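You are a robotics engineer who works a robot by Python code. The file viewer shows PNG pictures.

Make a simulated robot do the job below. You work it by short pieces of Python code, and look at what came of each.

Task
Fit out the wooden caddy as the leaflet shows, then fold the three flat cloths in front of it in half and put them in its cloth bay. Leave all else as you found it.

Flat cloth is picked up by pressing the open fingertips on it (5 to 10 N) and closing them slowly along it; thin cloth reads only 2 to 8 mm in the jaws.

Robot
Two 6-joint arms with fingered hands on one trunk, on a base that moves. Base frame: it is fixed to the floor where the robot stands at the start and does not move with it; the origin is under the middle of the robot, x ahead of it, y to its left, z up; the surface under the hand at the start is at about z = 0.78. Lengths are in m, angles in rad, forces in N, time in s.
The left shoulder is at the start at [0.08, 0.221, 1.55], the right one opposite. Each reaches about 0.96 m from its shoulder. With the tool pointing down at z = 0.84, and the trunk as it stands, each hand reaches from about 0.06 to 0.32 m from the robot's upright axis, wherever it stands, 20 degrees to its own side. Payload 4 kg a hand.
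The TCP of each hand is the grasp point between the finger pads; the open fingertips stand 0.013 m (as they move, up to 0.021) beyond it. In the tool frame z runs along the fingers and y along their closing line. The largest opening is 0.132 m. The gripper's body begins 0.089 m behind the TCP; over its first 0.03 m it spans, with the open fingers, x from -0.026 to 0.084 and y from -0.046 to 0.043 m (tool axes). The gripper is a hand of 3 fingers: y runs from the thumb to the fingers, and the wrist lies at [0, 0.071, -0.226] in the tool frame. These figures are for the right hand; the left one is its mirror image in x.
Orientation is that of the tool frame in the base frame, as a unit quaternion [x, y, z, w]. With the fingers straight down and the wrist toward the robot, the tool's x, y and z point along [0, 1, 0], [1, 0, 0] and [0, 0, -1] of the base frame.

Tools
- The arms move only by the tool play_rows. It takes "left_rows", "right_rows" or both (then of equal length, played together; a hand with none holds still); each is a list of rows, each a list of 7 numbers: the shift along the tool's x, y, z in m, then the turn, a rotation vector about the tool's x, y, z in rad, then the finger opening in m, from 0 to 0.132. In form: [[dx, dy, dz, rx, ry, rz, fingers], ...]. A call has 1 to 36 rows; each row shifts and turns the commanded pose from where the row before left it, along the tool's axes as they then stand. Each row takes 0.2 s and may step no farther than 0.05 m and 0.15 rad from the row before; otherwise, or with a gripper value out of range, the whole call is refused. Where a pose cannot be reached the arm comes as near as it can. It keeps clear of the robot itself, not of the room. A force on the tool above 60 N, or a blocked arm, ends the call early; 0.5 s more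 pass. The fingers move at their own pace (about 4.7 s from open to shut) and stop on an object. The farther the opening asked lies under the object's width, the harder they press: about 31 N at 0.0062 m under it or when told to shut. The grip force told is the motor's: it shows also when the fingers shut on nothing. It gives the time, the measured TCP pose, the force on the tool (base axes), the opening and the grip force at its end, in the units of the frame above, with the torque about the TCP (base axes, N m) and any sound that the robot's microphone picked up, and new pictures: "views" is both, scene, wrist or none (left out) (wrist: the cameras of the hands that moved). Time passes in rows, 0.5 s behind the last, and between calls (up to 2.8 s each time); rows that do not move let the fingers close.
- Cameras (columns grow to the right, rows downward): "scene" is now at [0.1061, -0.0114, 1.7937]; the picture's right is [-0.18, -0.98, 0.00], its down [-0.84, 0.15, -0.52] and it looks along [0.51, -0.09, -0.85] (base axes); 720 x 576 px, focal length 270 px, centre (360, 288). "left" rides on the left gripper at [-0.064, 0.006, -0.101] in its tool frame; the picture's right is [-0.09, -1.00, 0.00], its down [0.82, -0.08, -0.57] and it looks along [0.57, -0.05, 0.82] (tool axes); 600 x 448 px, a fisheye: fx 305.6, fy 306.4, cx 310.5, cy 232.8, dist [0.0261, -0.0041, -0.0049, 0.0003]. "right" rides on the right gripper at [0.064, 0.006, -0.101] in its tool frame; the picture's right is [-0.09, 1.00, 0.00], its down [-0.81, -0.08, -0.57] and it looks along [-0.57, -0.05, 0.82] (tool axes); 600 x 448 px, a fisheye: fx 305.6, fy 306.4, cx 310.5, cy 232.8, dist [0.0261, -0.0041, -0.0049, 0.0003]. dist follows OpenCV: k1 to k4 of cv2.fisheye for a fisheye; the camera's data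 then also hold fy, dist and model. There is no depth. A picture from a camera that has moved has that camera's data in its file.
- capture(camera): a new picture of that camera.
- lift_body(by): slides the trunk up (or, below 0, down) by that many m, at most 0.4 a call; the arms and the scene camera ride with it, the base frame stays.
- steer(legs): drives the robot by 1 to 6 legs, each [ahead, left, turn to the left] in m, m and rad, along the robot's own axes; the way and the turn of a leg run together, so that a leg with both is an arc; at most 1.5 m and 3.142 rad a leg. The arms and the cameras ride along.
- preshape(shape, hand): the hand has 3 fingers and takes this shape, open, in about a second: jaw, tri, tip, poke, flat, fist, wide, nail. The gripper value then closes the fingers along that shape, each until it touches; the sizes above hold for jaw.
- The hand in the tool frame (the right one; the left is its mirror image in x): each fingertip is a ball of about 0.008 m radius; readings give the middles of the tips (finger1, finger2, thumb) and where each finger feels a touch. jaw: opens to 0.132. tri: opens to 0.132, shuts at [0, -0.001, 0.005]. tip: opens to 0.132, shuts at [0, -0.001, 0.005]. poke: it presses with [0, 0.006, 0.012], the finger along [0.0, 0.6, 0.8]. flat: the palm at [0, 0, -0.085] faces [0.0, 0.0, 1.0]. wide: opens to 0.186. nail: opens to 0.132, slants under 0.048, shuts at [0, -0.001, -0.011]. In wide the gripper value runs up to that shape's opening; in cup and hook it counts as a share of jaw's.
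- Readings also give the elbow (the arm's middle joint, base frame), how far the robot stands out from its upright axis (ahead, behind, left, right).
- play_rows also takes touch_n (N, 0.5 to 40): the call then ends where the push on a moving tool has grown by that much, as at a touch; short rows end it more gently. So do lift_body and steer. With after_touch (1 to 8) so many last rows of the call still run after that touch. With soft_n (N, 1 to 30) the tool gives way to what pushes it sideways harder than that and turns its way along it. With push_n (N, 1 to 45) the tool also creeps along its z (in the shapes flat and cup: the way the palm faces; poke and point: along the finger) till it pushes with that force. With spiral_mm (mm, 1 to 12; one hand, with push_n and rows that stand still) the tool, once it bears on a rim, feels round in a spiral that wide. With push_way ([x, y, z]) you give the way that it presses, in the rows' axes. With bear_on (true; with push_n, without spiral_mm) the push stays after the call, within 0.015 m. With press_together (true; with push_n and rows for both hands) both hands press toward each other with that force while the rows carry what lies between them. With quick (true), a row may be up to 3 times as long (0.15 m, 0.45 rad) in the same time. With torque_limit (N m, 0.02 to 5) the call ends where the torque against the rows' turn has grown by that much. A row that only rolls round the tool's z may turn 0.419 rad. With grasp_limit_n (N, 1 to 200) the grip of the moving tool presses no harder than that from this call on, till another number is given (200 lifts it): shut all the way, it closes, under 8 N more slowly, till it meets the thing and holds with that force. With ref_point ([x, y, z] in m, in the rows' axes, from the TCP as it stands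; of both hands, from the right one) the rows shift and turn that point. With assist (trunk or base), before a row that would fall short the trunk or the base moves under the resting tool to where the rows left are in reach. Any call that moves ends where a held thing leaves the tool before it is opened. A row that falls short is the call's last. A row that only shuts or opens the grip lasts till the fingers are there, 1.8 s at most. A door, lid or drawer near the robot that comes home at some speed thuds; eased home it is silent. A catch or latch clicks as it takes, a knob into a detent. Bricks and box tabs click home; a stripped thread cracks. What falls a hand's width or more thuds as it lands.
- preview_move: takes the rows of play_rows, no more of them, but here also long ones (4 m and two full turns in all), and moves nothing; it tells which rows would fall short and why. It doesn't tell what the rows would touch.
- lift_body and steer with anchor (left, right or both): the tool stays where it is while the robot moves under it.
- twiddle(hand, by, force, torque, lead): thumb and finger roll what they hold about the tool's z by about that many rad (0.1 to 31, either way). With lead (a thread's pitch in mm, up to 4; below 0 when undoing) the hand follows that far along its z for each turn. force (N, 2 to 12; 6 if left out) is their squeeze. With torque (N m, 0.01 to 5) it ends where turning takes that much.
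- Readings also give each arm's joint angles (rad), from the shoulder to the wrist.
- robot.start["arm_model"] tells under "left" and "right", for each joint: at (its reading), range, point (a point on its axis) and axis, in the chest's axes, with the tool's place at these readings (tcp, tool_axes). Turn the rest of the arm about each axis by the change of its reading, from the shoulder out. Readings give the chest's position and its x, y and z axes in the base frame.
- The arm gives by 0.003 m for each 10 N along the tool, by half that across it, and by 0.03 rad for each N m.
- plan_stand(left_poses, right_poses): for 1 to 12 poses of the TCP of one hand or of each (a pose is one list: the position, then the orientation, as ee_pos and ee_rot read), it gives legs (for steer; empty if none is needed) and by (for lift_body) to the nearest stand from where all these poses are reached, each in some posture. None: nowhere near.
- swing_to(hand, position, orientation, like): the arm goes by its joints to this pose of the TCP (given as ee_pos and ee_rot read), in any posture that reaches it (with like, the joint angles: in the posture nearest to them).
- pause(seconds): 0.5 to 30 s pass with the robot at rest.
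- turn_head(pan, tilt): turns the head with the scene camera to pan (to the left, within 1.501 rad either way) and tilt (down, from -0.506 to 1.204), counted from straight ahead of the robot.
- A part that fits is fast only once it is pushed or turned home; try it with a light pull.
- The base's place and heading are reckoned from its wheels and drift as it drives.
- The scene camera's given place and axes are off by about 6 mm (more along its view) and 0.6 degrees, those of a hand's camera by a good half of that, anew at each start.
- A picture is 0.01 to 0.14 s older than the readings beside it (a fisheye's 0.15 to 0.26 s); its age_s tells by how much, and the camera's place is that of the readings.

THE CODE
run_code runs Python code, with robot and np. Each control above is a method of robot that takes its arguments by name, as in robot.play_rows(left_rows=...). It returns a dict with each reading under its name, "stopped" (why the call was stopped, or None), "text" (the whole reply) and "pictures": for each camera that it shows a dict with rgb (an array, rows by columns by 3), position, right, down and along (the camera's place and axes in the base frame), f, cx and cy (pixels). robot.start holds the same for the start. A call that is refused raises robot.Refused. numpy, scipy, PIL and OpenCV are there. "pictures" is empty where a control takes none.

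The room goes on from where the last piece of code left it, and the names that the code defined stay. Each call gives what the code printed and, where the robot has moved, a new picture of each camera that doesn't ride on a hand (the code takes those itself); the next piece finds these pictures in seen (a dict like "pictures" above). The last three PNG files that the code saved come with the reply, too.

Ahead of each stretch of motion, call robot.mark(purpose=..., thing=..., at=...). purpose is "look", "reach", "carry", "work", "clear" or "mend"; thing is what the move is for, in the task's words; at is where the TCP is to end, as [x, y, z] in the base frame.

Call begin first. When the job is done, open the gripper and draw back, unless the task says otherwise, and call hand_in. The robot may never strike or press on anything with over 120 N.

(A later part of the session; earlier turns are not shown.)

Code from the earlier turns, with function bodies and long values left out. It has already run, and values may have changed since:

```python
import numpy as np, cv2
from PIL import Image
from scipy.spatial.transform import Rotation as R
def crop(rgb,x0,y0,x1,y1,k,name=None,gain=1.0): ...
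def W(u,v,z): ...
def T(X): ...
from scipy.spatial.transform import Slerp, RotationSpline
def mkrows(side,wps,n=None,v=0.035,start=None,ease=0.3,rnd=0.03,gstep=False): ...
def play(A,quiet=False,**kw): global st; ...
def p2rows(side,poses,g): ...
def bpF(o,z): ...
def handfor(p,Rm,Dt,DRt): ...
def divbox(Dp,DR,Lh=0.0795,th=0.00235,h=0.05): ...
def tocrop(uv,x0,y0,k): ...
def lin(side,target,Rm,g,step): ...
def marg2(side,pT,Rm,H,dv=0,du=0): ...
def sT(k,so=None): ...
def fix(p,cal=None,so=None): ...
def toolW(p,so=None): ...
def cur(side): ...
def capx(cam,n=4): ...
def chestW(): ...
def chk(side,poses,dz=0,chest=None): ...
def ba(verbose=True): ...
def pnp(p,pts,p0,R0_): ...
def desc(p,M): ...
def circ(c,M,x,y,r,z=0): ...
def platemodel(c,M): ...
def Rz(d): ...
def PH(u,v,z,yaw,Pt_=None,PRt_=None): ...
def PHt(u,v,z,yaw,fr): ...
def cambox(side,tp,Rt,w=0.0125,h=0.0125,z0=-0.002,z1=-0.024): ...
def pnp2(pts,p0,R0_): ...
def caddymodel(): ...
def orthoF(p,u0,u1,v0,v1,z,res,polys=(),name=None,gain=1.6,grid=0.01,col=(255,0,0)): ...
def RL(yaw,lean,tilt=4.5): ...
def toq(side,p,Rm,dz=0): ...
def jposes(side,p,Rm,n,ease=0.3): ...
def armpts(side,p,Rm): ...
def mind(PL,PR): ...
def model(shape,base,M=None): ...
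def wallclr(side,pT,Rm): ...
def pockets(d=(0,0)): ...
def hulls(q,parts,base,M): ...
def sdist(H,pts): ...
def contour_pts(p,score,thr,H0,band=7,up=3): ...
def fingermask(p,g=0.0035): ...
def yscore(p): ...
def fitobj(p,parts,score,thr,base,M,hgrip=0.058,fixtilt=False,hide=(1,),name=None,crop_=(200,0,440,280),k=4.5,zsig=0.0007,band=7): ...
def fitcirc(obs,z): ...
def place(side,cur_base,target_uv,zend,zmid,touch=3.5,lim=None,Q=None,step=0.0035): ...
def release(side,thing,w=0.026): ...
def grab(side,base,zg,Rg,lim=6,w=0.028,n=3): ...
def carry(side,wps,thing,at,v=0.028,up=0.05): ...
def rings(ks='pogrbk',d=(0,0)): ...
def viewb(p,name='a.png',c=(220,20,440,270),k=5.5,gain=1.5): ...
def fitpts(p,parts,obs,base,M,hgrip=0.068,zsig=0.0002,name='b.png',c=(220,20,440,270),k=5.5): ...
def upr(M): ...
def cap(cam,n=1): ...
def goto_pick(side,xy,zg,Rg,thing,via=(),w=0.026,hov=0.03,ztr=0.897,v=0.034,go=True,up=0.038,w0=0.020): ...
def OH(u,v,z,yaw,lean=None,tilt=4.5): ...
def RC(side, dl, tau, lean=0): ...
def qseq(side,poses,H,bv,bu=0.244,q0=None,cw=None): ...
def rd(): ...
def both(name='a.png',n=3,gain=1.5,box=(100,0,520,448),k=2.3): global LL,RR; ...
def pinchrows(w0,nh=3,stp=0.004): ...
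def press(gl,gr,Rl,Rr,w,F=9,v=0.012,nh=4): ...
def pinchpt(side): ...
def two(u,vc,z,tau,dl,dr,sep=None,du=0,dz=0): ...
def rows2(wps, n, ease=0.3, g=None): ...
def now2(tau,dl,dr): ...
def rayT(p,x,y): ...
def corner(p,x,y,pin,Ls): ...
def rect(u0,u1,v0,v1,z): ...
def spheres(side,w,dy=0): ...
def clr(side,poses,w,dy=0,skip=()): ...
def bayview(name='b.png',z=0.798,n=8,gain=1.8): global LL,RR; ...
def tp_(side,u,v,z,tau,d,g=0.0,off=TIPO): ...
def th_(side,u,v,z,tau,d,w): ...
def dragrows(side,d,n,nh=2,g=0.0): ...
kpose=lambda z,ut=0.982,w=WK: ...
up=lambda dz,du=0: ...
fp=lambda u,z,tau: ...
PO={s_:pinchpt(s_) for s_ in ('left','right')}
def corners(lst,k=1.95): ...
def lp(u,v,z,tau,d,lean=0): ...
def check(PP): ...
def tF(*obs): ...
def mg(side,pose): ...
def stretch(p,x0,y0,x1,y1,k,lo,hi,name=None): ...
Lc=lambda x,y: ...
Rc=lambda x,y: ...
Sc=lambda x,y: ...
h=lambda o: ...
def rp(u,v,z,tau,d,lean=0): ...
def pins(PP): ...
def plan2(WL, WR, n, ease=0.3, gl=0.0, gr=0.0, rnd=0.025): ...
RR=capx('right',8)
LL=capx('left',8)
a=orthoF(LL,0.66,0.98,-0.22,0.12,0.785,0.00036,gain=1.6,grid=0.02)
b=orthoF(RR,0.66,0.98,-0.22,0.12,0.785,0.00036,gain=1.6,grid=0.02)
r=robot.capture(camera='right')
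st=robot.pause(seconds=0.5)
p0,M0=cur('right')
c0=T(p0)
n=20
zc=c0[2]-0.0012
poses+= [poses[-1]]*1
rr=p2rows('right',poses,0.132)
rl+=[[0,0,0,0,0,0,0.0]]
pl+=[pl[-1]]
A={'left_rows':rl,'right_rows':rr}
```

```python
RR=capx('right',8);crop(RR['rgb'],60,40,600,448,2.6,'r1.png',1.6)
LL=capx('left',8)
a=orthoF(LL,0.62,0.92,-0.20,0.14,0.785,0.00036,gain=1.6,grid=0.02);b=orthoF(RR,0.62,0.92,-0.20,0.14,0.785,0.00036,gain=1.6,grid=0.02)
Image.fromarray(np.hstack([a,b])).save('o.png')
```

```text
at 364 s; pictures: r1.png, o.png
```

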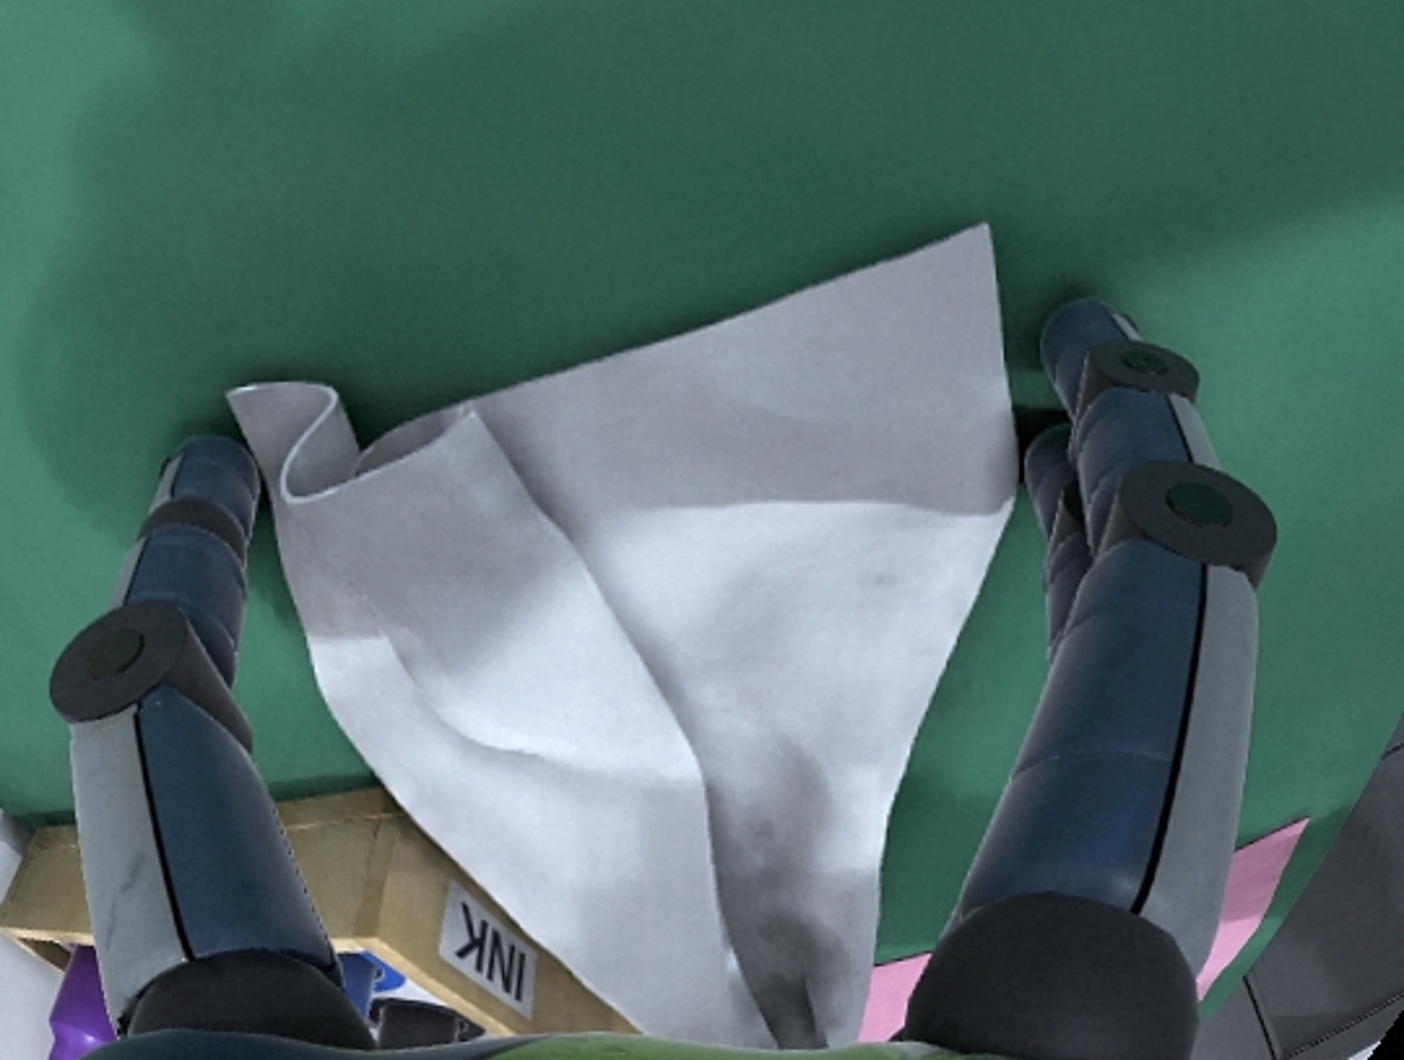

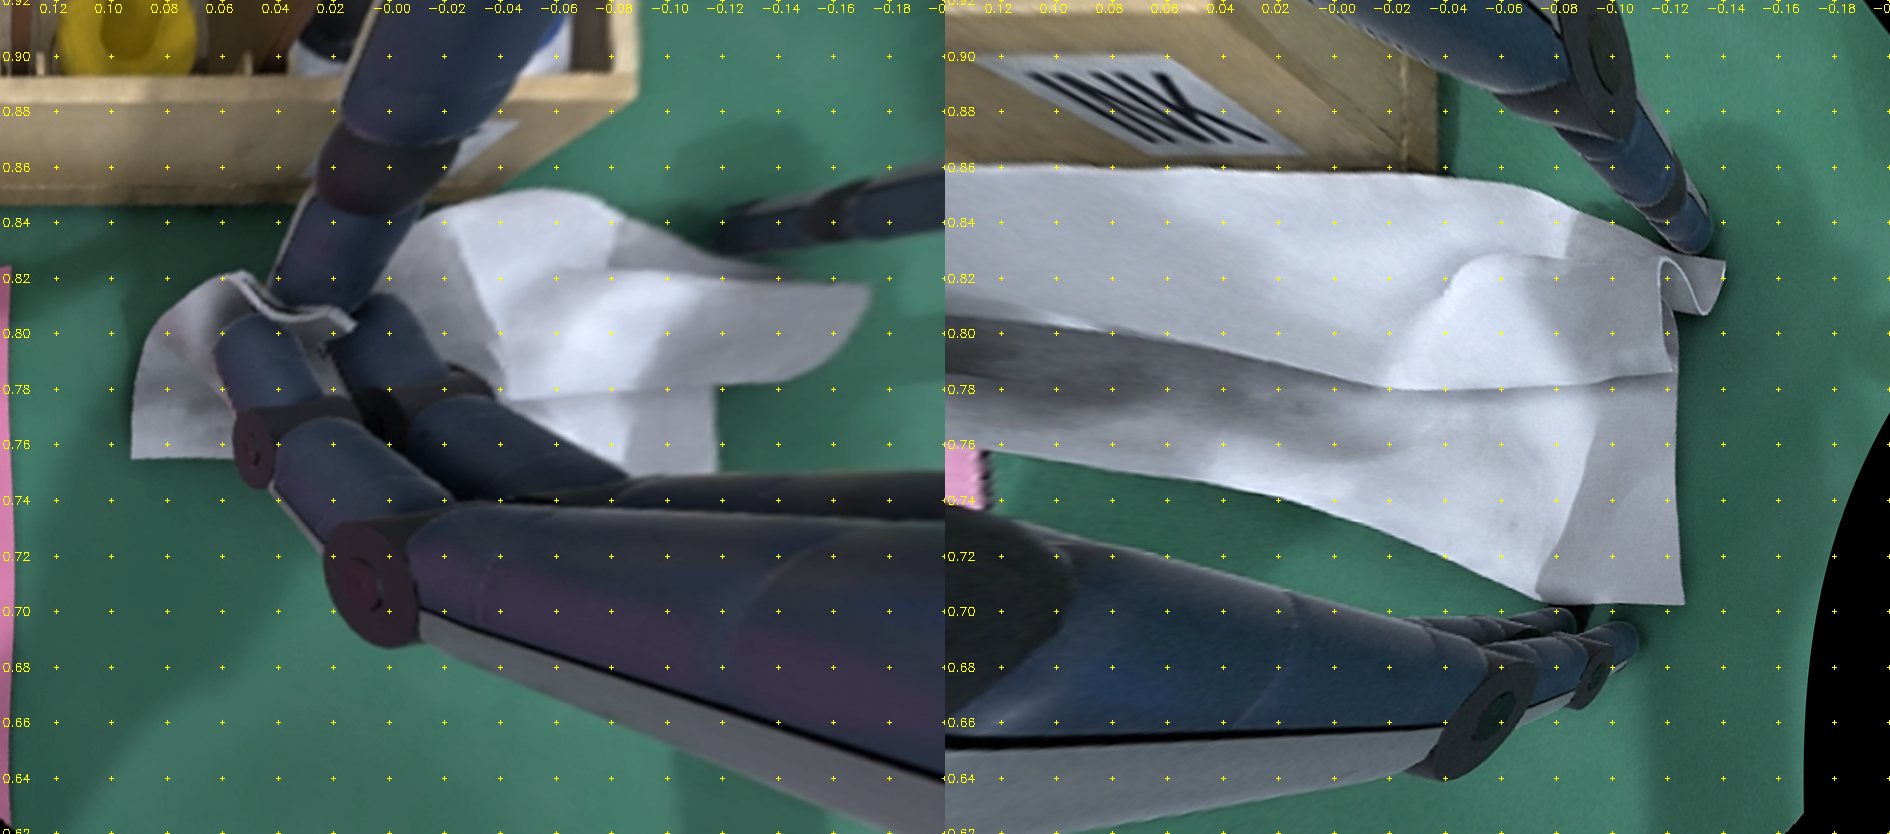

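```python
RR=capx('right',16);LL=capx('left',16);S=capx('scene',16)
crop(RR['rgb'],130,160,350,370,6,'r1.png',1.6)
crop(LL['rgb'],240,230,400,370,8,'l1.png',1.5)
p0=robot.start['pictures']['scene'];p0=dict(p0);p0['cam']='scene';p0['stand']=0
Image.fromarray(orthoF(p0,0.52,0.88,-0.5,0.46,0.783,0.0006,gain=1.6,grid=0.05)).save('o.png')
```

```text
at 364 s; pictures: r1.png, l1.png, o.png
```

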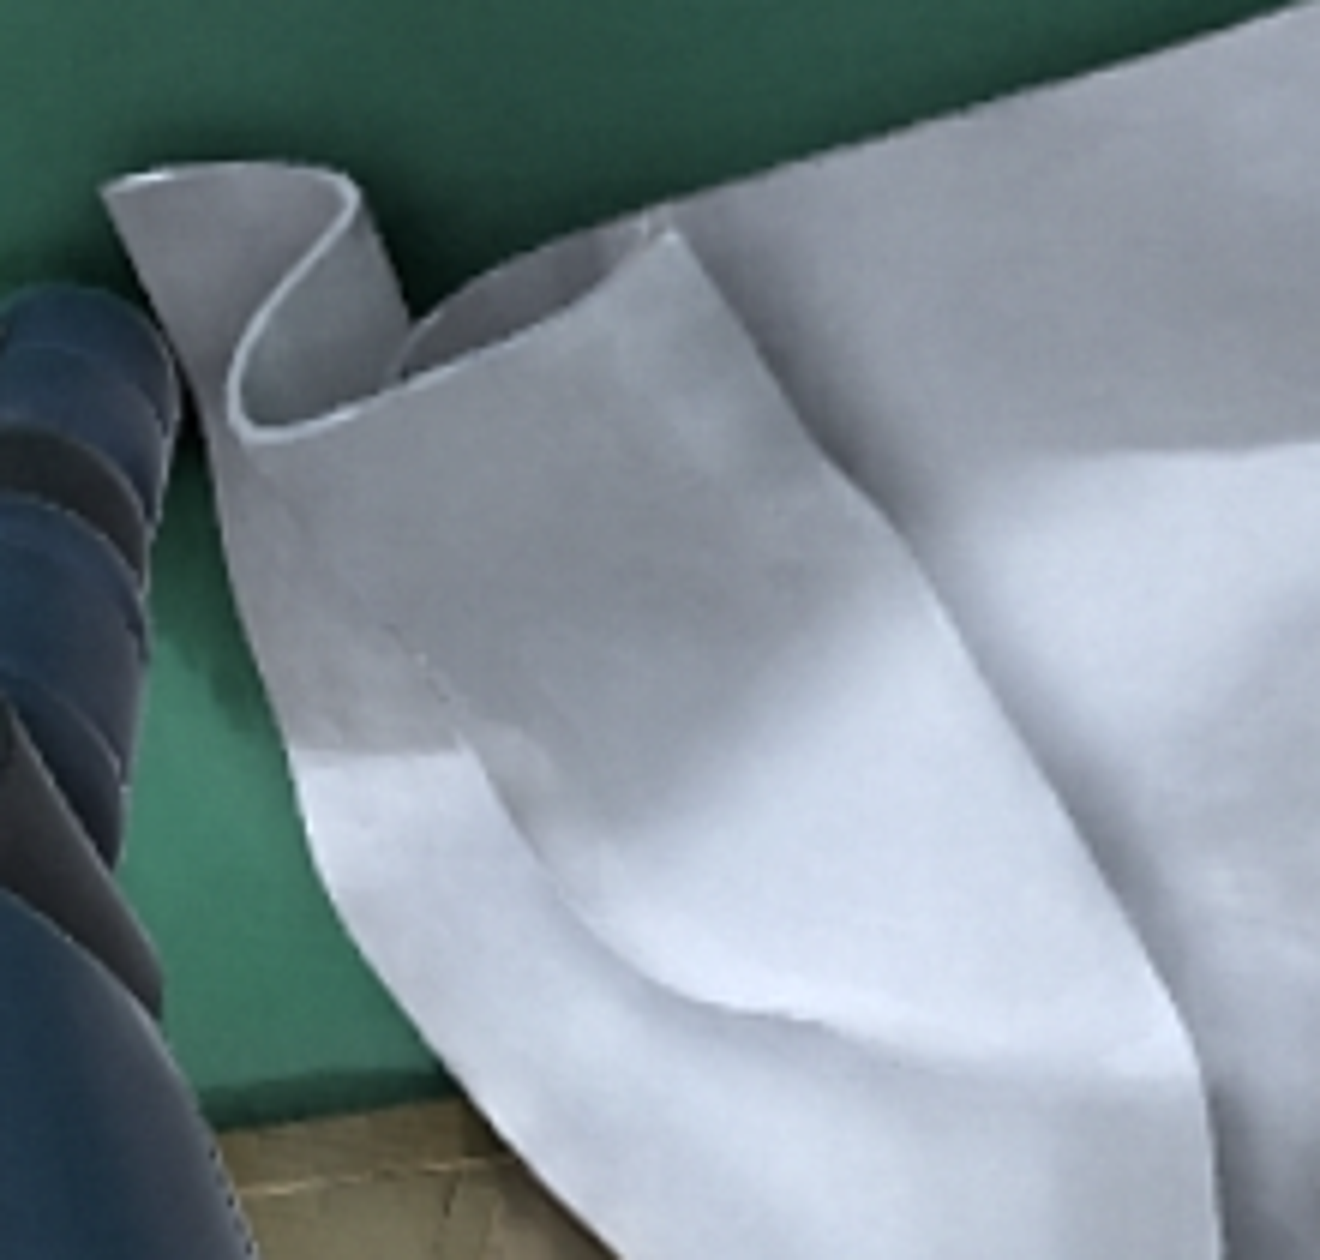

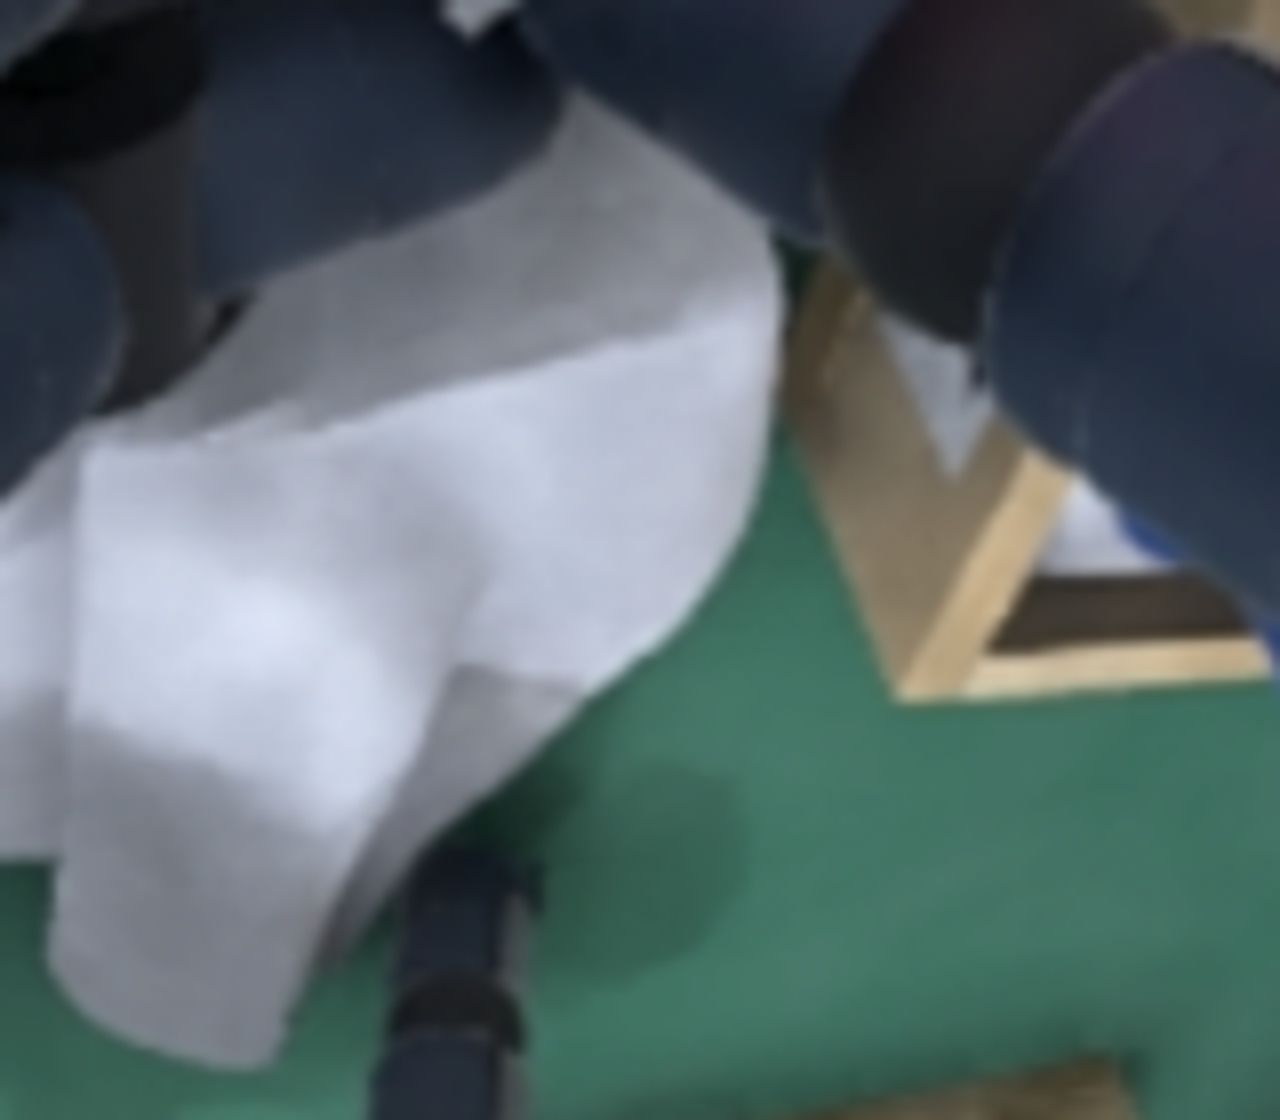

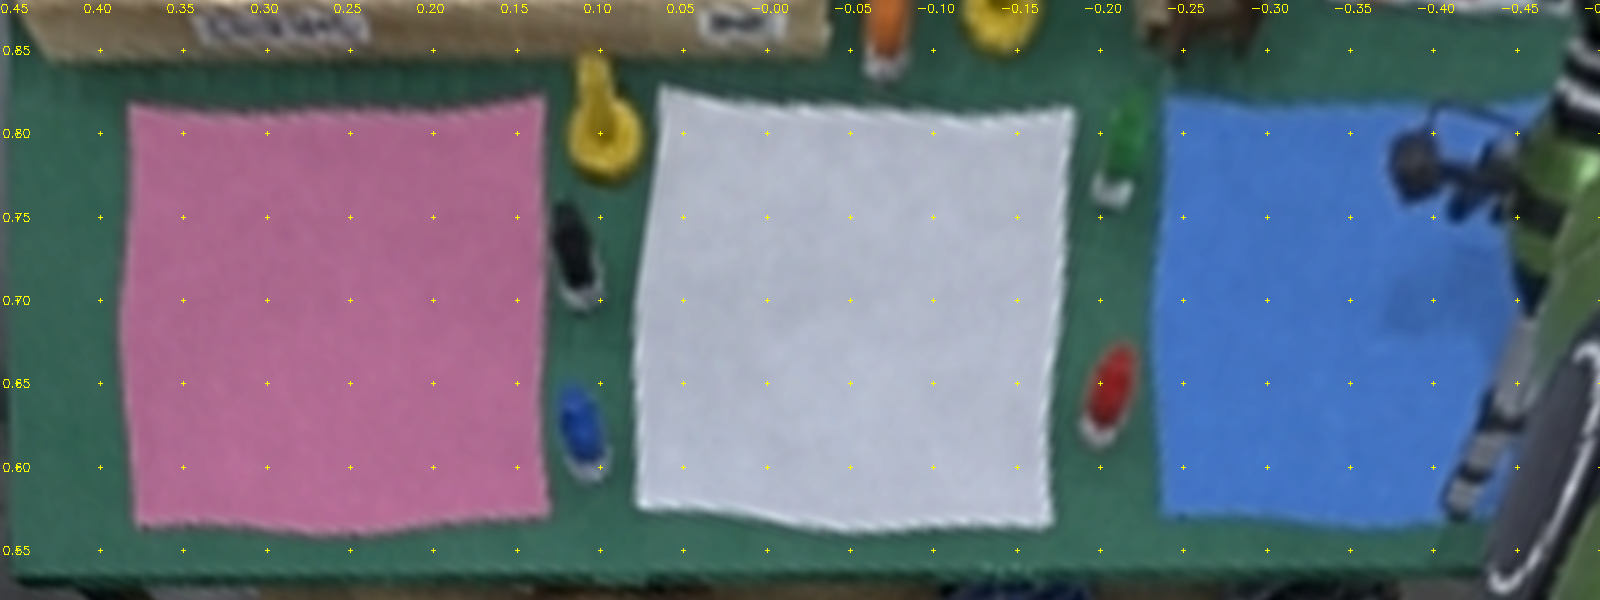

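```python
pin=T(cur('left')[0]+cur('left')[1]@PO['left'])
Lc=lambda x,y:(LL,240+x/8-0.5,230+y/8-0.5); Rc=lambda x,y:(RR,130+x/6-0.5,160+y/6-0.5)
print('M1',tF(Rc(672,232),Lc(48,960)));print('M2',tF(Rc(255,438),Lc(262,1068)))
print('kink',tF(Rc(1190,1050),Lc(85,450)))
print('B',bpF((RR,60+988/2.6-0.5,40+222/2.6-0.5),0.783))
def onv(o,v):
    c,d=rayT(*o);t=(v-c[1])/d[1];return (c+t*d).round(4)
def onz(o,z):
    c,d=rayT(*o);t=(z-c[2])/d[2];return (c+t*d).round(4)
for q in [(660,208),(560,243),(470,283),(420,325),(397,378)]: print('low',onz(Rc(*q),0.783),onv(Rc(*q),-0.1235))
for q in [(672,232),(620,268),(570,305),(400,385),(255,438),(232,395),(255,325),(355,205),(330,170),(230,162),(100,187)]: print(q,onv(Rc(*q),-0.128),onv(Rc(*q),-0.136),onz(Rc(*q),0.784))
print(T(RR['position']),T(LL['position']))
```

```text
M1 (array([ 0.781, -0.126,  0.795]), [0.0012, 0.0012], 0.211)
M2 (array([ 0.806, -0.129,  0.809]), [0.001, 0.001], 0.212)
kink (array([ 0.776, -0.034,  0.794]), [0.0015, 0.0015], 0.127)
B [ 0.7017 -0.1255  0.783 ]
low [ 0.7875 -0.1228  0.783 ] [ 0.7868 -0.1235  0.7847]
low [ 0.7957 -0.1229  0.783 ] [ 0.795  -0.1235  0.7844]
low [ 0.8037 -0.1224  0.783 ] [ 0.8022 -0.1235  0.7856]
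low [ 0.8092 -0.1207  0.783 ] [ 0.8051 -0.1235  0.7897]
low [ 0.8135 -0.1173  0.783 ] [ 0.8045 -0.1235  0.7968]
(672, 232) [ 0.7804 -0.128   0.8002] [ 0.7725 -0.136   0.8192] [ 0.7872 -0.1212  0.784 ]
(620, 268) [ 0.7834 -0.128   0.8027] [ 0.7748 -0.136   0.8212] [ 0.792 -0.12   0.784]
(570, 305) [ 0.7861 -0.128   0.8053] [ 0.777  -0.136   0.8234] [ 0.7969 -0.1185  0.784 ]
(400, 385) [ 0.7974 -0.128   0.8079] [ 0.7861 -0.136   0.8254] [ 0.8129 -0.1171  0.784 ]
(255, 438) [ 0.8088 -0.128   0.8079] [ 0.7951 -0.136   0.8254] [ 0.8273 -0.1171  0.784 ]
(232, 395) [ 0.8144 -0.128   0.8001] [ 0.7996 -0.136   0.8192] [ 0.8268 -0.1212  0.784 ]
(255, 325) [ 0.8173 -0.128   0.7895] [ 0.8019 -0.136   0.8107] [ 0.8213 -0.1259  0.784 ]
(355, 205) [ 0.8149 -0.128   0.7729] [ 0.8    -0.136   0.7974] [ 0.8081 -0.1316  0.784 ]
(330, 170) [ 0.8223 -0.128   0.7613] [ 0.806  -0.136   0.7881] [ 0.8085 -0.1348  0.784 ]
(230, 162) [ 0.8415 -0.128   0.7453] [ 0.8213 -0.136   0.7753] [ 0.8155 -0.1383  0.784 ]
(100, 187) [ 0.8671 -0.128   0.7318] [ 0.8418 -0.136   0.7646] [ 0.8268 -0.1407  0.784 ]
[ 0.74269805 -0.16471045  0.8935    ] [0.73795245 0.14219419 0.9538    ]
at 364 s; pictures: none, as the robot has not moved
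```

```python
w=0.015;dl=13
Rr=RC('right',dl,4.3);y=T(Rr[:,1])
th=np.array([0.767,-0.099]);c=th+(w/2+0.009)*y[:2]
g=W(c[0],c[1],0.7975);print(c)
p0,M0=cur('right')
wp=[(p0+[0,0,0.036],M0,w),(W(c[0]-0.004,c[1],0.828),Rr,w),(W(c[0]-0.004,c[1],0.812),Rr,w),(g,Rr,w)]
# rise first with the hand open, close it while it travels above the cloth, then come down
ps=[(p0+[0,0,0.012],M0),(p0+[0,0,0.028],M0),(p0+[0,0,0.036],M0)];gs=[0.132,w,w]
sl=Slerp([0,1],R.from_matrix([M0,Rr]))
for t in np.linspace(0,1,15)[1:]: ps.append(((p0+[0,0,0.036])*(1-t)+W(c[0]-0.006,c[1],0.826)*t,sl([t]).as_matrix()[0]));gs.append(w)
for t in (0.15,0.35,0.55,0.75,0.92,1.0): ps.append((W(c[0]-0.006*(1-t*t),c[1],0.826*(1-t)+0.7975*t),Rr));gs.append(w)
rr=p2rows('right',ps,w)
for r_,g_ in zip(rr,gs): r_[6]=g_
check({'left':[cur('left')]*len(ps),'right':ps})
robot.mark(purpose='mend',thing='white cloth',at=[float(x) for x in g])
play({'right_rows':rr},quiet=True);rd()
play({'right_rows':[[0,0,0,0,0,0,w]]*3},quiet=True,push_n=8);rd();print(st['right_torque'])
RR=capx('right',8);crop(RR['rgb'],120,60,520,400,3.3,'r1.png',1.6)
```

```text
[ 0.75096815 -0.09528831]
left [0.71 0.71 0.71 0.71 0.71 0.71 0.71 0.71 0.71 0.71 0.71 0.71 0.71 0.71 0.71 0.71 0.71 0.71 0.71 0.71 0.71 0.71 0.71] dq 0.0 [-0.66  0.14  0.    1.77 -0.66 -1.22 -2.29]
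right [0.19 0.18 0.18 0.18 0.18 0.19 0.19 0.19 0.19 0.2  0.2  0.2  0.21 0.21 0.21 0.22 0.22 0.22 0.23 0.23 0.24 0.24 0.24] dq 0.05 [-0.11 -0.09  0.    1.91 -0.25 -1.07 -2.76]
arms [0.16 0.16 0.16 0.16 0.16 0.16 0.15 0.15 0.15 0.15 0.15 0.15 0.15 0.15 0.15 0.15 0.14 0.14 0.15 0.15 0.15 0.15 0.15]
left [0.779  0.0756 0.8598] F [0.5, -1.4, -0.7] w 0.0086 gf 25.4 touch None tips [[-0.0118, 0.0078, 0.0034], [0.012, 0.0084, 0.0035], [0.0, -0.0033, -0.0012]]
right [ 0.75   -0.0951  0.797 ] F [-0.2, -0.3, 1.1] w 0.0154 gf 0.0 touch None tips [[0.0122, 0.0149, 0.0049], [-0.0117, 0.0154, 0.0051], [-0.0003, -0.0158, 0.0036]]
stopped None 368.7
left [0.7786 0.0758 0.8599] F [0.4, -1.5, -0.8] w 0.0086 gf 26.6 touch None tips [[-0.0118, 0.0078, 0.0034], [0.012, 0.0084, 0.0035], [0.0, -0.0033, -0.0012]]
right [ 0.75   -0.0951  0.7952] F [-1.9, 0.3, 7.0] w 0.0165 gf 0.1 touch None tips [[0.0122, 0.0149, 0.0049], [-0.0117, 0.0154, 0.0051], [-0.0003, -0.0158, 0.0036]]
stopped None 369.9
[-0.01, 0.12, -0.01]
at 370 s; pictures: scene, r1.png
```

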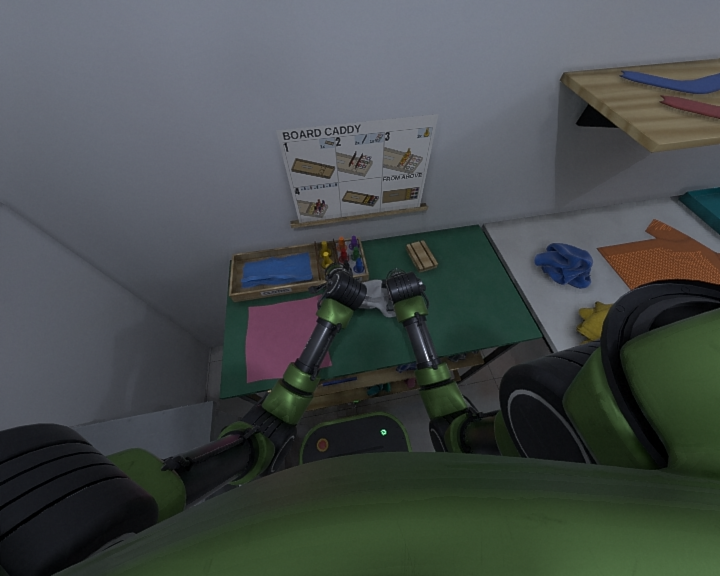

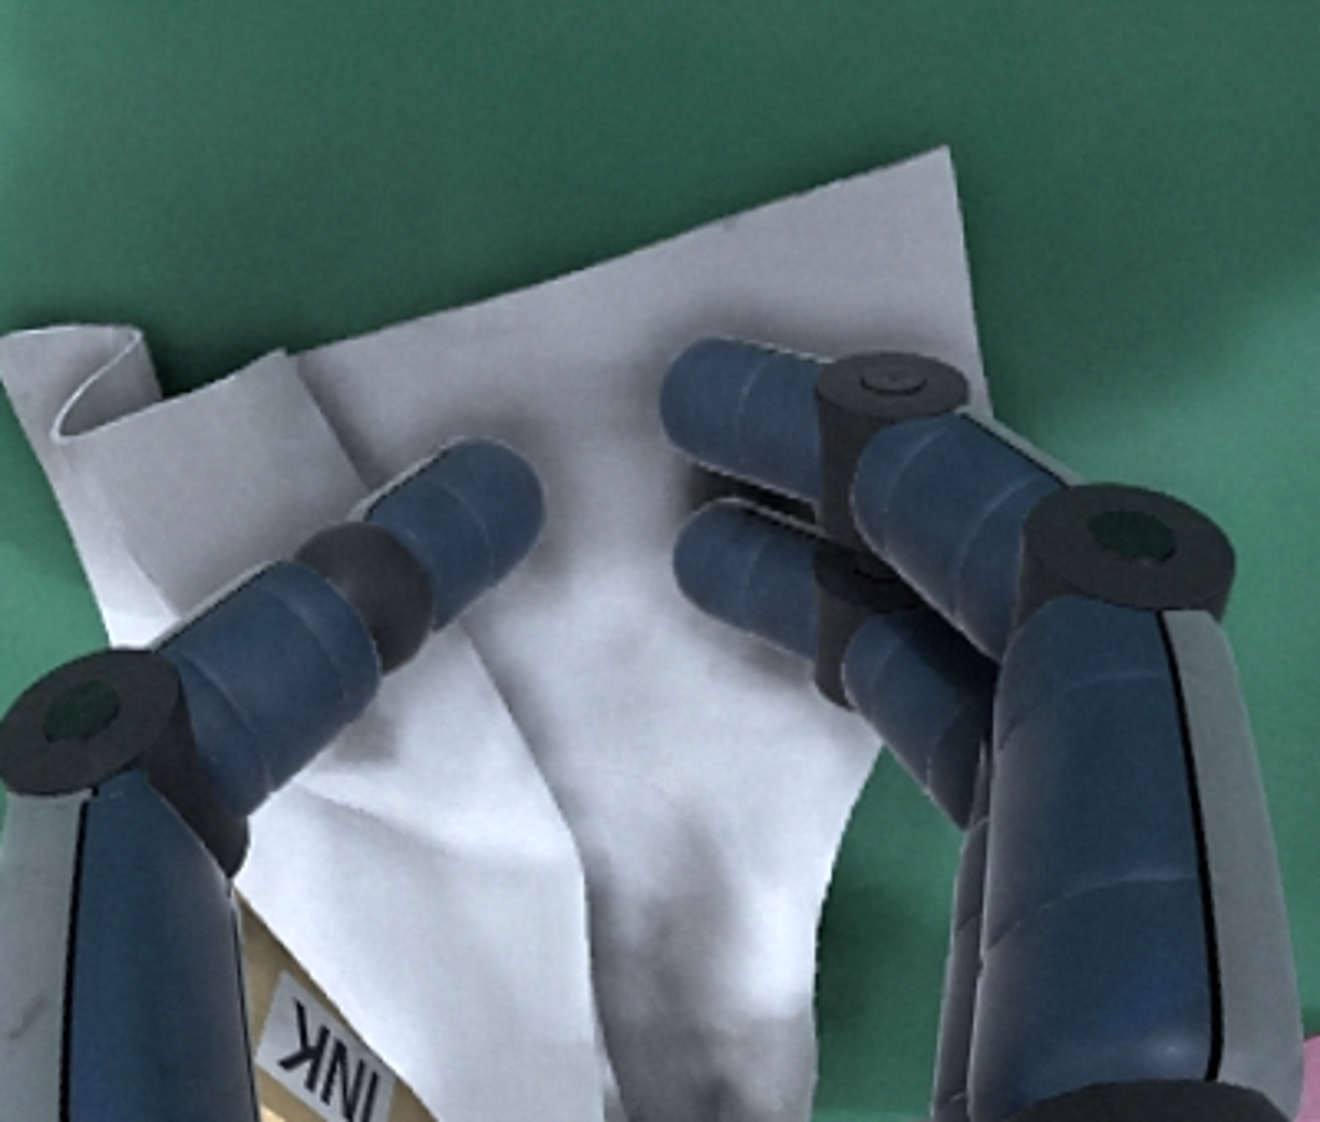

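```python
p0,M0=cur('right');c0=T(p0);n=21;poses=[]
yv=T(RC('right',13,0)[:,1])[:2];Rs=RC('right',13,4.3)
for i in range(n):
    t=(i+1)/n;sep=0.031+0.118*t;tau=np.degrees(0.0022/sep+0.12*sep)
    c=c0[:2]+yv*0.0595*t
    poses.append((W(c[0],c[1],c0[2]-0.0008*min(1,(i+1)/2)-0.0006*t),RC('right',13,tau)@Rs.T@M0))
poses+=[poses[-1]]
rr=p2rows('right',poses,0.132)
for r_ in rr: r_[6]=0.132
rl,pl=mkrows('left',[lp(0.72,0.068,0.873,14,5)],n=n,ease=0.1);rl+=[[0,0,0,0,0,0,0.0]];pl+=[pl[-1]]
for r_ in rl: r_[6]=0.0
A={'left_rows':rl,'right_rows':rr};PP={'left':pl,'right':poses}
print(np.array(rr).round(4)[[0,1,5,-2,-1]]);check(PP)
if min(mind(pl,poses))>=0.135:
    robot.mark(purpose='mend',thing='white cloth',at=[float(x) for x in poses[-1][0]])
    play(A,quiet=True);rd();print(st['right_torque'])
```

```text
[[-0.      0.0029  0.0003 -0.0103  0.0023  0.0001  0.132 ]
 [-0.      0.0029  0.0003 -0.0071  0.0016  0.0001  0.132 ]
 [-0.      0.0028 -0.0001 -0.0025  0.0006  0.      0.132 ]
 [-0.      0.0028 -0.      0.0001 -0.     -0.      0.132 ]
 [ 0.      0.      0.      0.      0.      0.      0.132 ]]
left [0.71 0.7  0.7  0.7  0.7  0.69 0.69 0.69 0.69 0.68 0.68 0.68 0.68 0.68 0.67 0.67 0.66 0.65 0.64 0.63 0.63 0.63] dq 0.01 [-0.76  0.04  0.    1.93 -0.67 -1.29 -2.34]
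right [0.23 0.23 0.23 0.23 0.23 0.23 0.24 0.24 0.24 0.24 0.25 0.25 0.25 0.26 0.26 0.26 0.27 0.27 0.27 0.28 0.28 0.28] dq 0.01 [-0.16 -0.21  0.    2.02 -0.27 -1.13 -2.72]
arms [0.15 0.15 0.15 0.15 0.15 0.15 0.15 0.14 0.14 0.14 0.14 0.14 0.14 0.14 0.14 0.14 0.14 0.14 0.14 0.14 0.14 0.14]
left [0.7222 0.0683 0.874 ] F [0.2, -1.4, -1.2] w 0.0086 gf 25.6 touch None tips [[-0.0118, 0.0078, 0.0034], [0.012, 0.0084, 0.0035], [0.0, -0.0033, -0.0012]]
right [ 0.6935 -0.0824  0.7928] F [2.1, 0.3, 4.4] w 0.132 gf 0.0 touch [[0.0115, 0.075, 0.0116], [-0.0111, 0.0747, 0.0119], None] tips [[0.012, 0.0752, 0.0052], [-0.0117, 0.0753, 0.0056], [-0.0006, -0.0762, 0.0038]]
stopped None 375.0
[0.0, 0.21, -0.06]
at 375 s; pictures: scene
```

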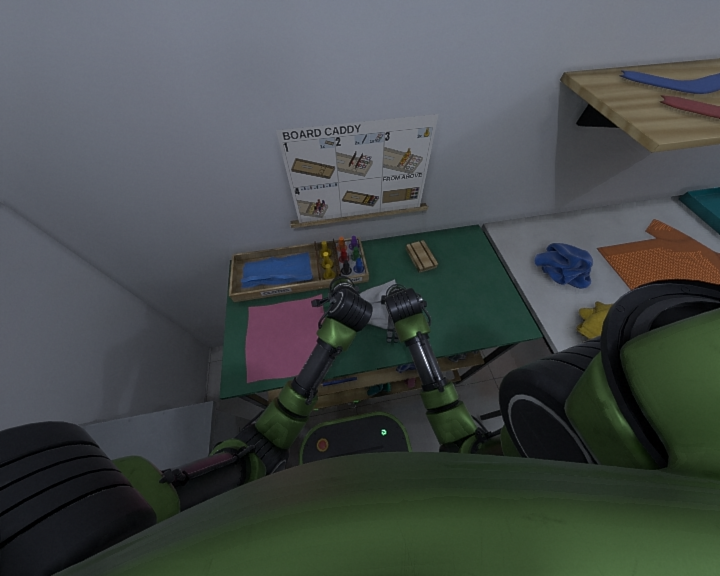

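```python
RR=capx('right',8);crop(RR['rgb'],60,40,600,448,2.6,'r1.png',1.6)
LL=capx('left',8)
a=orthoF(LL,0.58,0.88,-0.20,0.14,0.785,0.00036,gain=1.6,grid=0.02);b=orthoF(RR,0.58,0.88,-0.20,0.14,0.785,0.00036,gain=1.6,grid=0.02)
Image.fromarray(np.hstack([a,b])).save('o.png')
```

```text
at 377 s; pictures: r1.png, o.png
```

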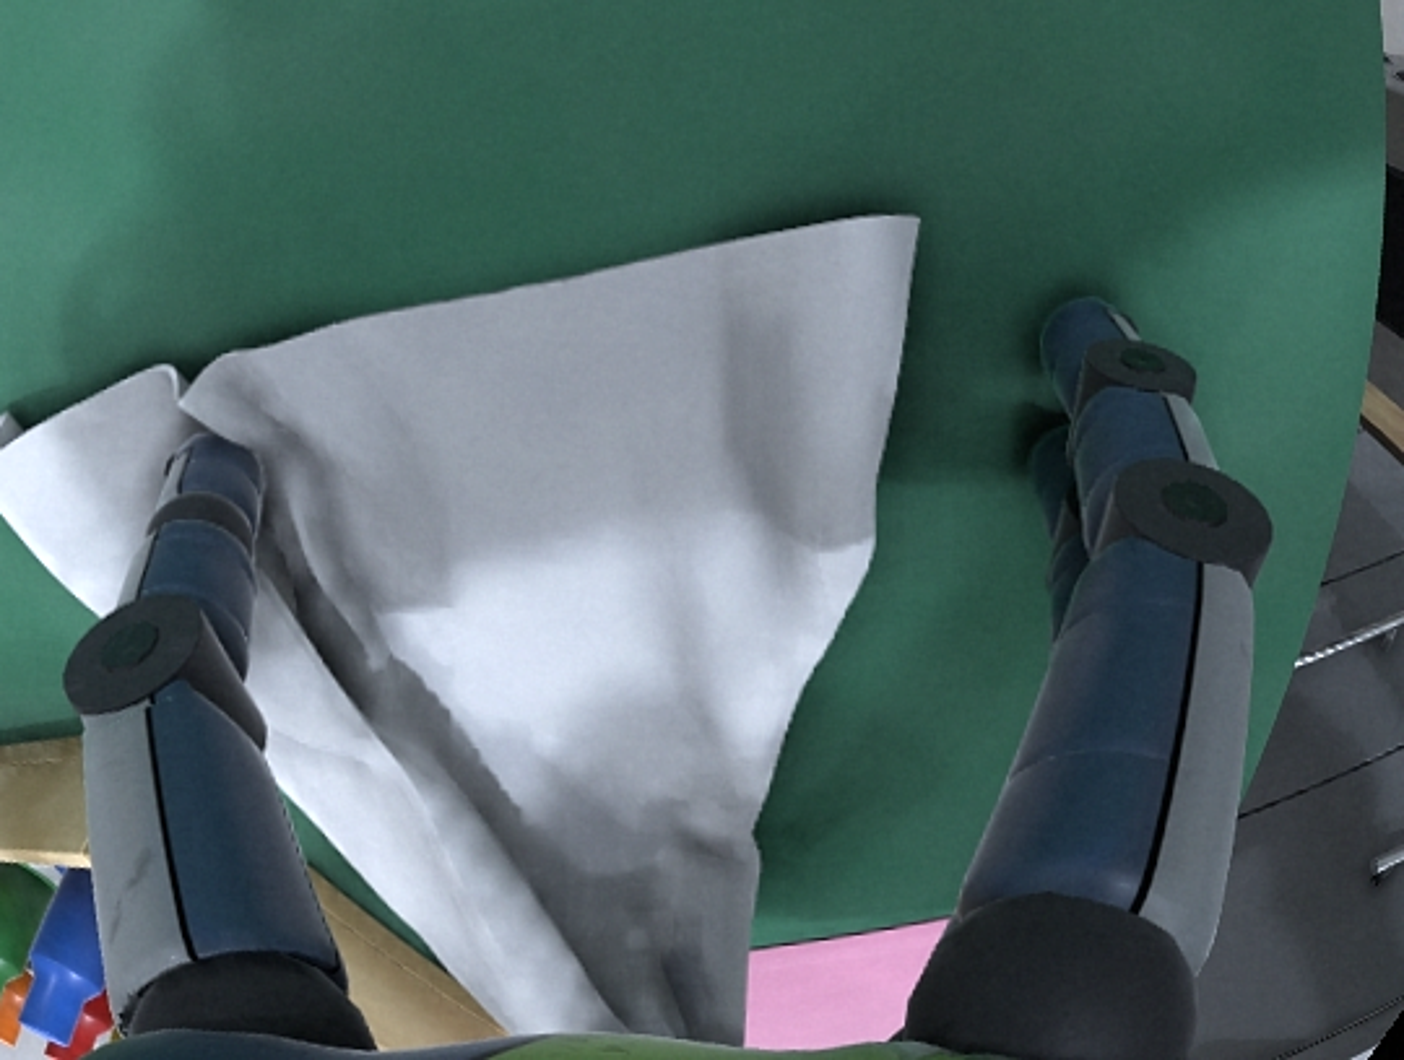

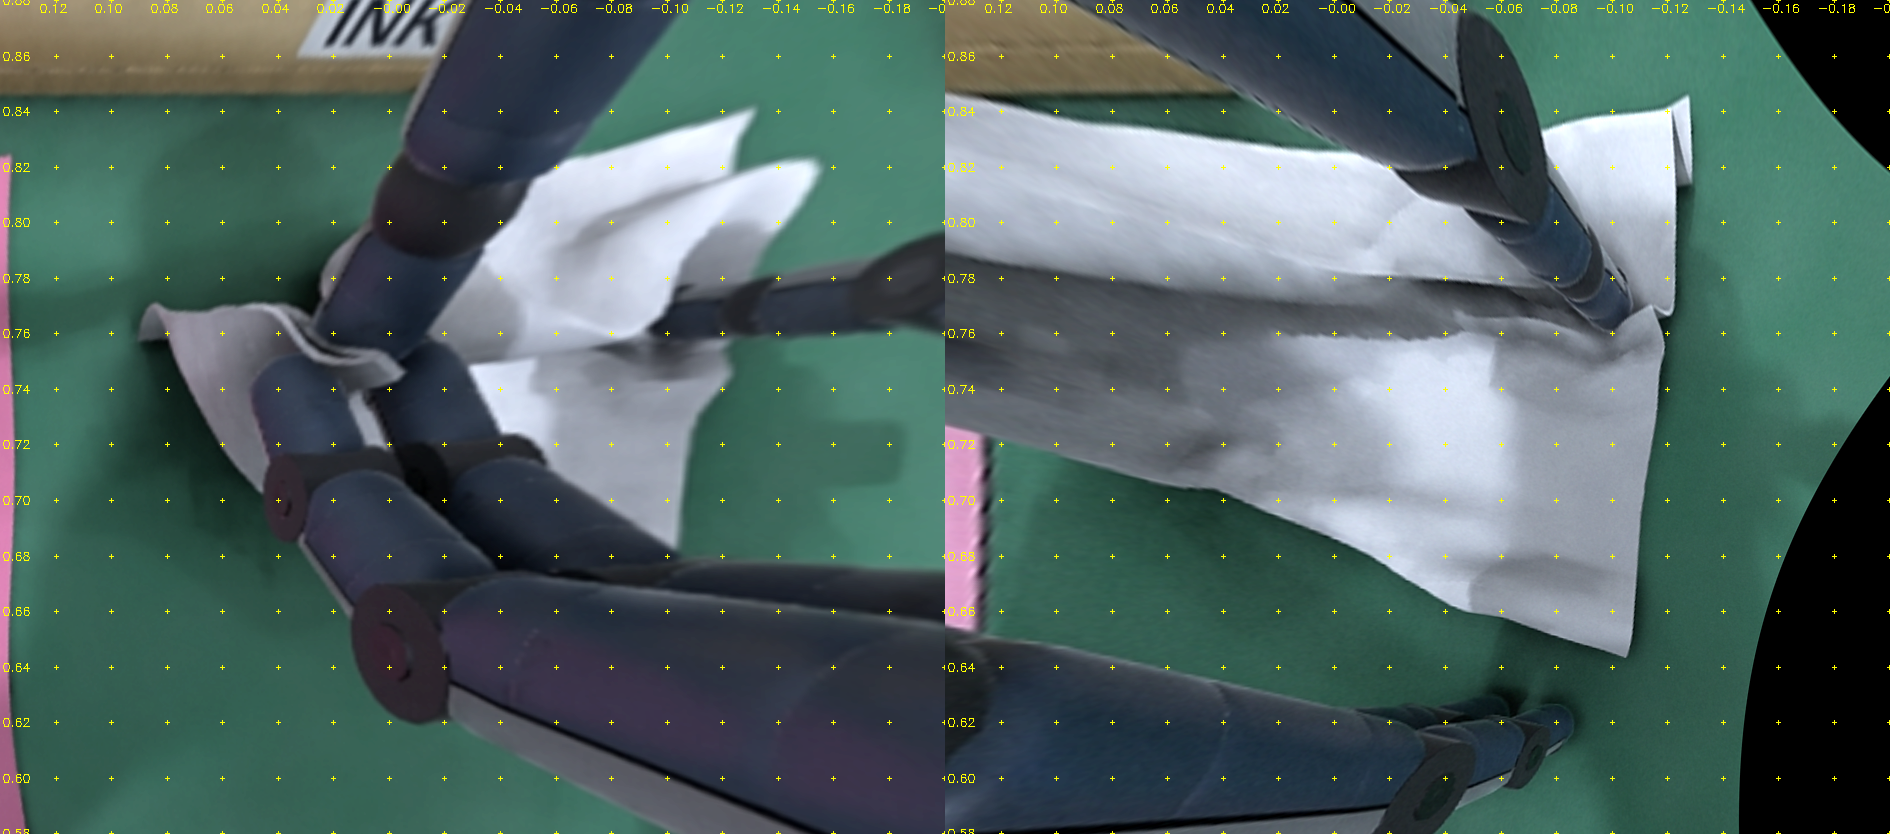

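```python
w=0.047;Rr=RC('right',12,-0.7);y=T(Rr[:,1])
c=np.array([0.7595,-0.0915]);g=W(c[0],c[1],0.7975)
p0,M0=cur('right')
ps=[(p0+[0,0,0.01],M0),(p0+[0,0,0.022],M0)];gs=[0.132,w]
sl=Slerp([0,1],R.from_matrix([M0,Rr]))
for t in np.linspace(0,1,12)[1:]: ps.append(((p0+[0,0,0.024])*(1-t)+W(c[0]-0.003,c[1],0.82)*t,sl([t]).as_matrix()[0]));gs.append(w)
for t in (0.2,0.45,0.7,0.9,1.0): ps.append((W(c[0]-0.003*(1-t),c[1],0.82*(1-t)+0.7975*t),Rr));gs.append(w)
rr=p2rows('right',ps,w)
for r_,g_ in zip(rr,gs): r_[6]=g_
check({'left':[cur('left')]*len(ps),'right':ps})
if min(mind([cur('left')]*len(ps),ps))>=0.132:
    robot.mark(purpose='mend',thing='white cloth',at=[float(x) for x in g])
    play({'right_rows':rr},quiet=True)
    play({'right_rows':[[0,0,0,0,0,0,w]]*4},quiet=True,push_n=10);rd();print(st['right_torque'])
    RR=capx('right',8);crop(RR['rgb'],120,60,520,400,3.3,'r1.png',1.6)
    Image.fromarray(orthoF(RR,0.62,0.88,-0.16,0.04,0.785,0.00022,gain=1.6,grid=0.02)).save('o.png')
```

```text
left [0.63 0.63 0.63 0.63 0.63 0.63 0.63 0.63 0.63 0.63 0.63 0.63 0.63 0.63 0.63 0.63 0.63 0.63] dq 0.0 [-0.76  0.04  0.    1.93 -0.67 -1.29 -2.33]
right [0.27 0.26 0.25 0.25 0.24 0.23 0.22 0.21 0.21 0.2  0.2  0.19 0.18 0.19 0.19 0.19 0.2  0.2 ] dq 0.03 [-0.1  -0.02  0.    1.84 -0.22 -1.17 -2.8 ]
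arms [0.13 0.13 0.13 0.13 0.14 0.14 0.14 0.14 0.14 0.14 0.15 0.15 0.15 0.15 0.15 0.15 0.15 0.15]
at 380 s; pictures: none, as the robot has not moved
```

```python
rl,pl=mkrows('left',[lp(0.728,0.08,0.868,14,3)],n=4);k=len(rr)-4
rl+=[[0,0,0,0,0,0,0.0]]*k;pl+=[pl[-1]]*k
for r_ in rl: r_[6]=0.0
A={'left_rows':rl,'right_rows':rr};print(mind(pl,ps));tx=robot.preview_move(**A)['text'];print(tx[:80])
if min(mind(pl,ps))>=0.129 and tx.startswith('every'):
    robot.mark(purpose='mend',thing='white cloth',at=[float(x) for x in g])
    play(A,quiet=True)
    play({'right_rows':[[0,0,0,0,0,0,w]]*4},quiet=True,push_n=10);rd();print(st['right_torque'])
    RR=capx('right',8);crop(RR['rgb'],120,60,520,400,3.3,'r1.png',1.6)
    Image.fromarray(orthoF(RR,0.62,0.88,-0.16,0.04,0.785,0.00022,gain=1.6,grid=0.02)).save('o.png')
```

```text
[0.14 0.14 0.15 0.15 0.15 0.15 0.15 0.15 0.15 0.16 0.16 0.16 0.16 0.16 0.16 0.16 0.16 0.16]
every row is in reach
left fingertips at the last pose, as now bent (base frame)
left [0.7299 0.0798 0.8694] F [0.8, -0.9, -0.5] w 0.0086 gf 26.1 touch None tips [[-0.0118, 0.0078, 0.0034], [0.012, 0.0084, 0.0035], [0.0, -0.0033, -0.0012]]
right [ 0.7592 -0.0915  0.7946] F [-1.3, -0.4, 10.4] w 0.0475 gf 0.1 touch [None, None, [0.0014, -0.0352, 0.0139]] tips [[0.0115, 0.0322, 0.0048], [-0.0123, 0.0315, 0.0046], [-0.0003, -0.0317, 0.0043]]
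stopped None 388.5
[-0.02, 0.19, 0.02]
at 389 s; pictures: scene, r1.png, o.png
```

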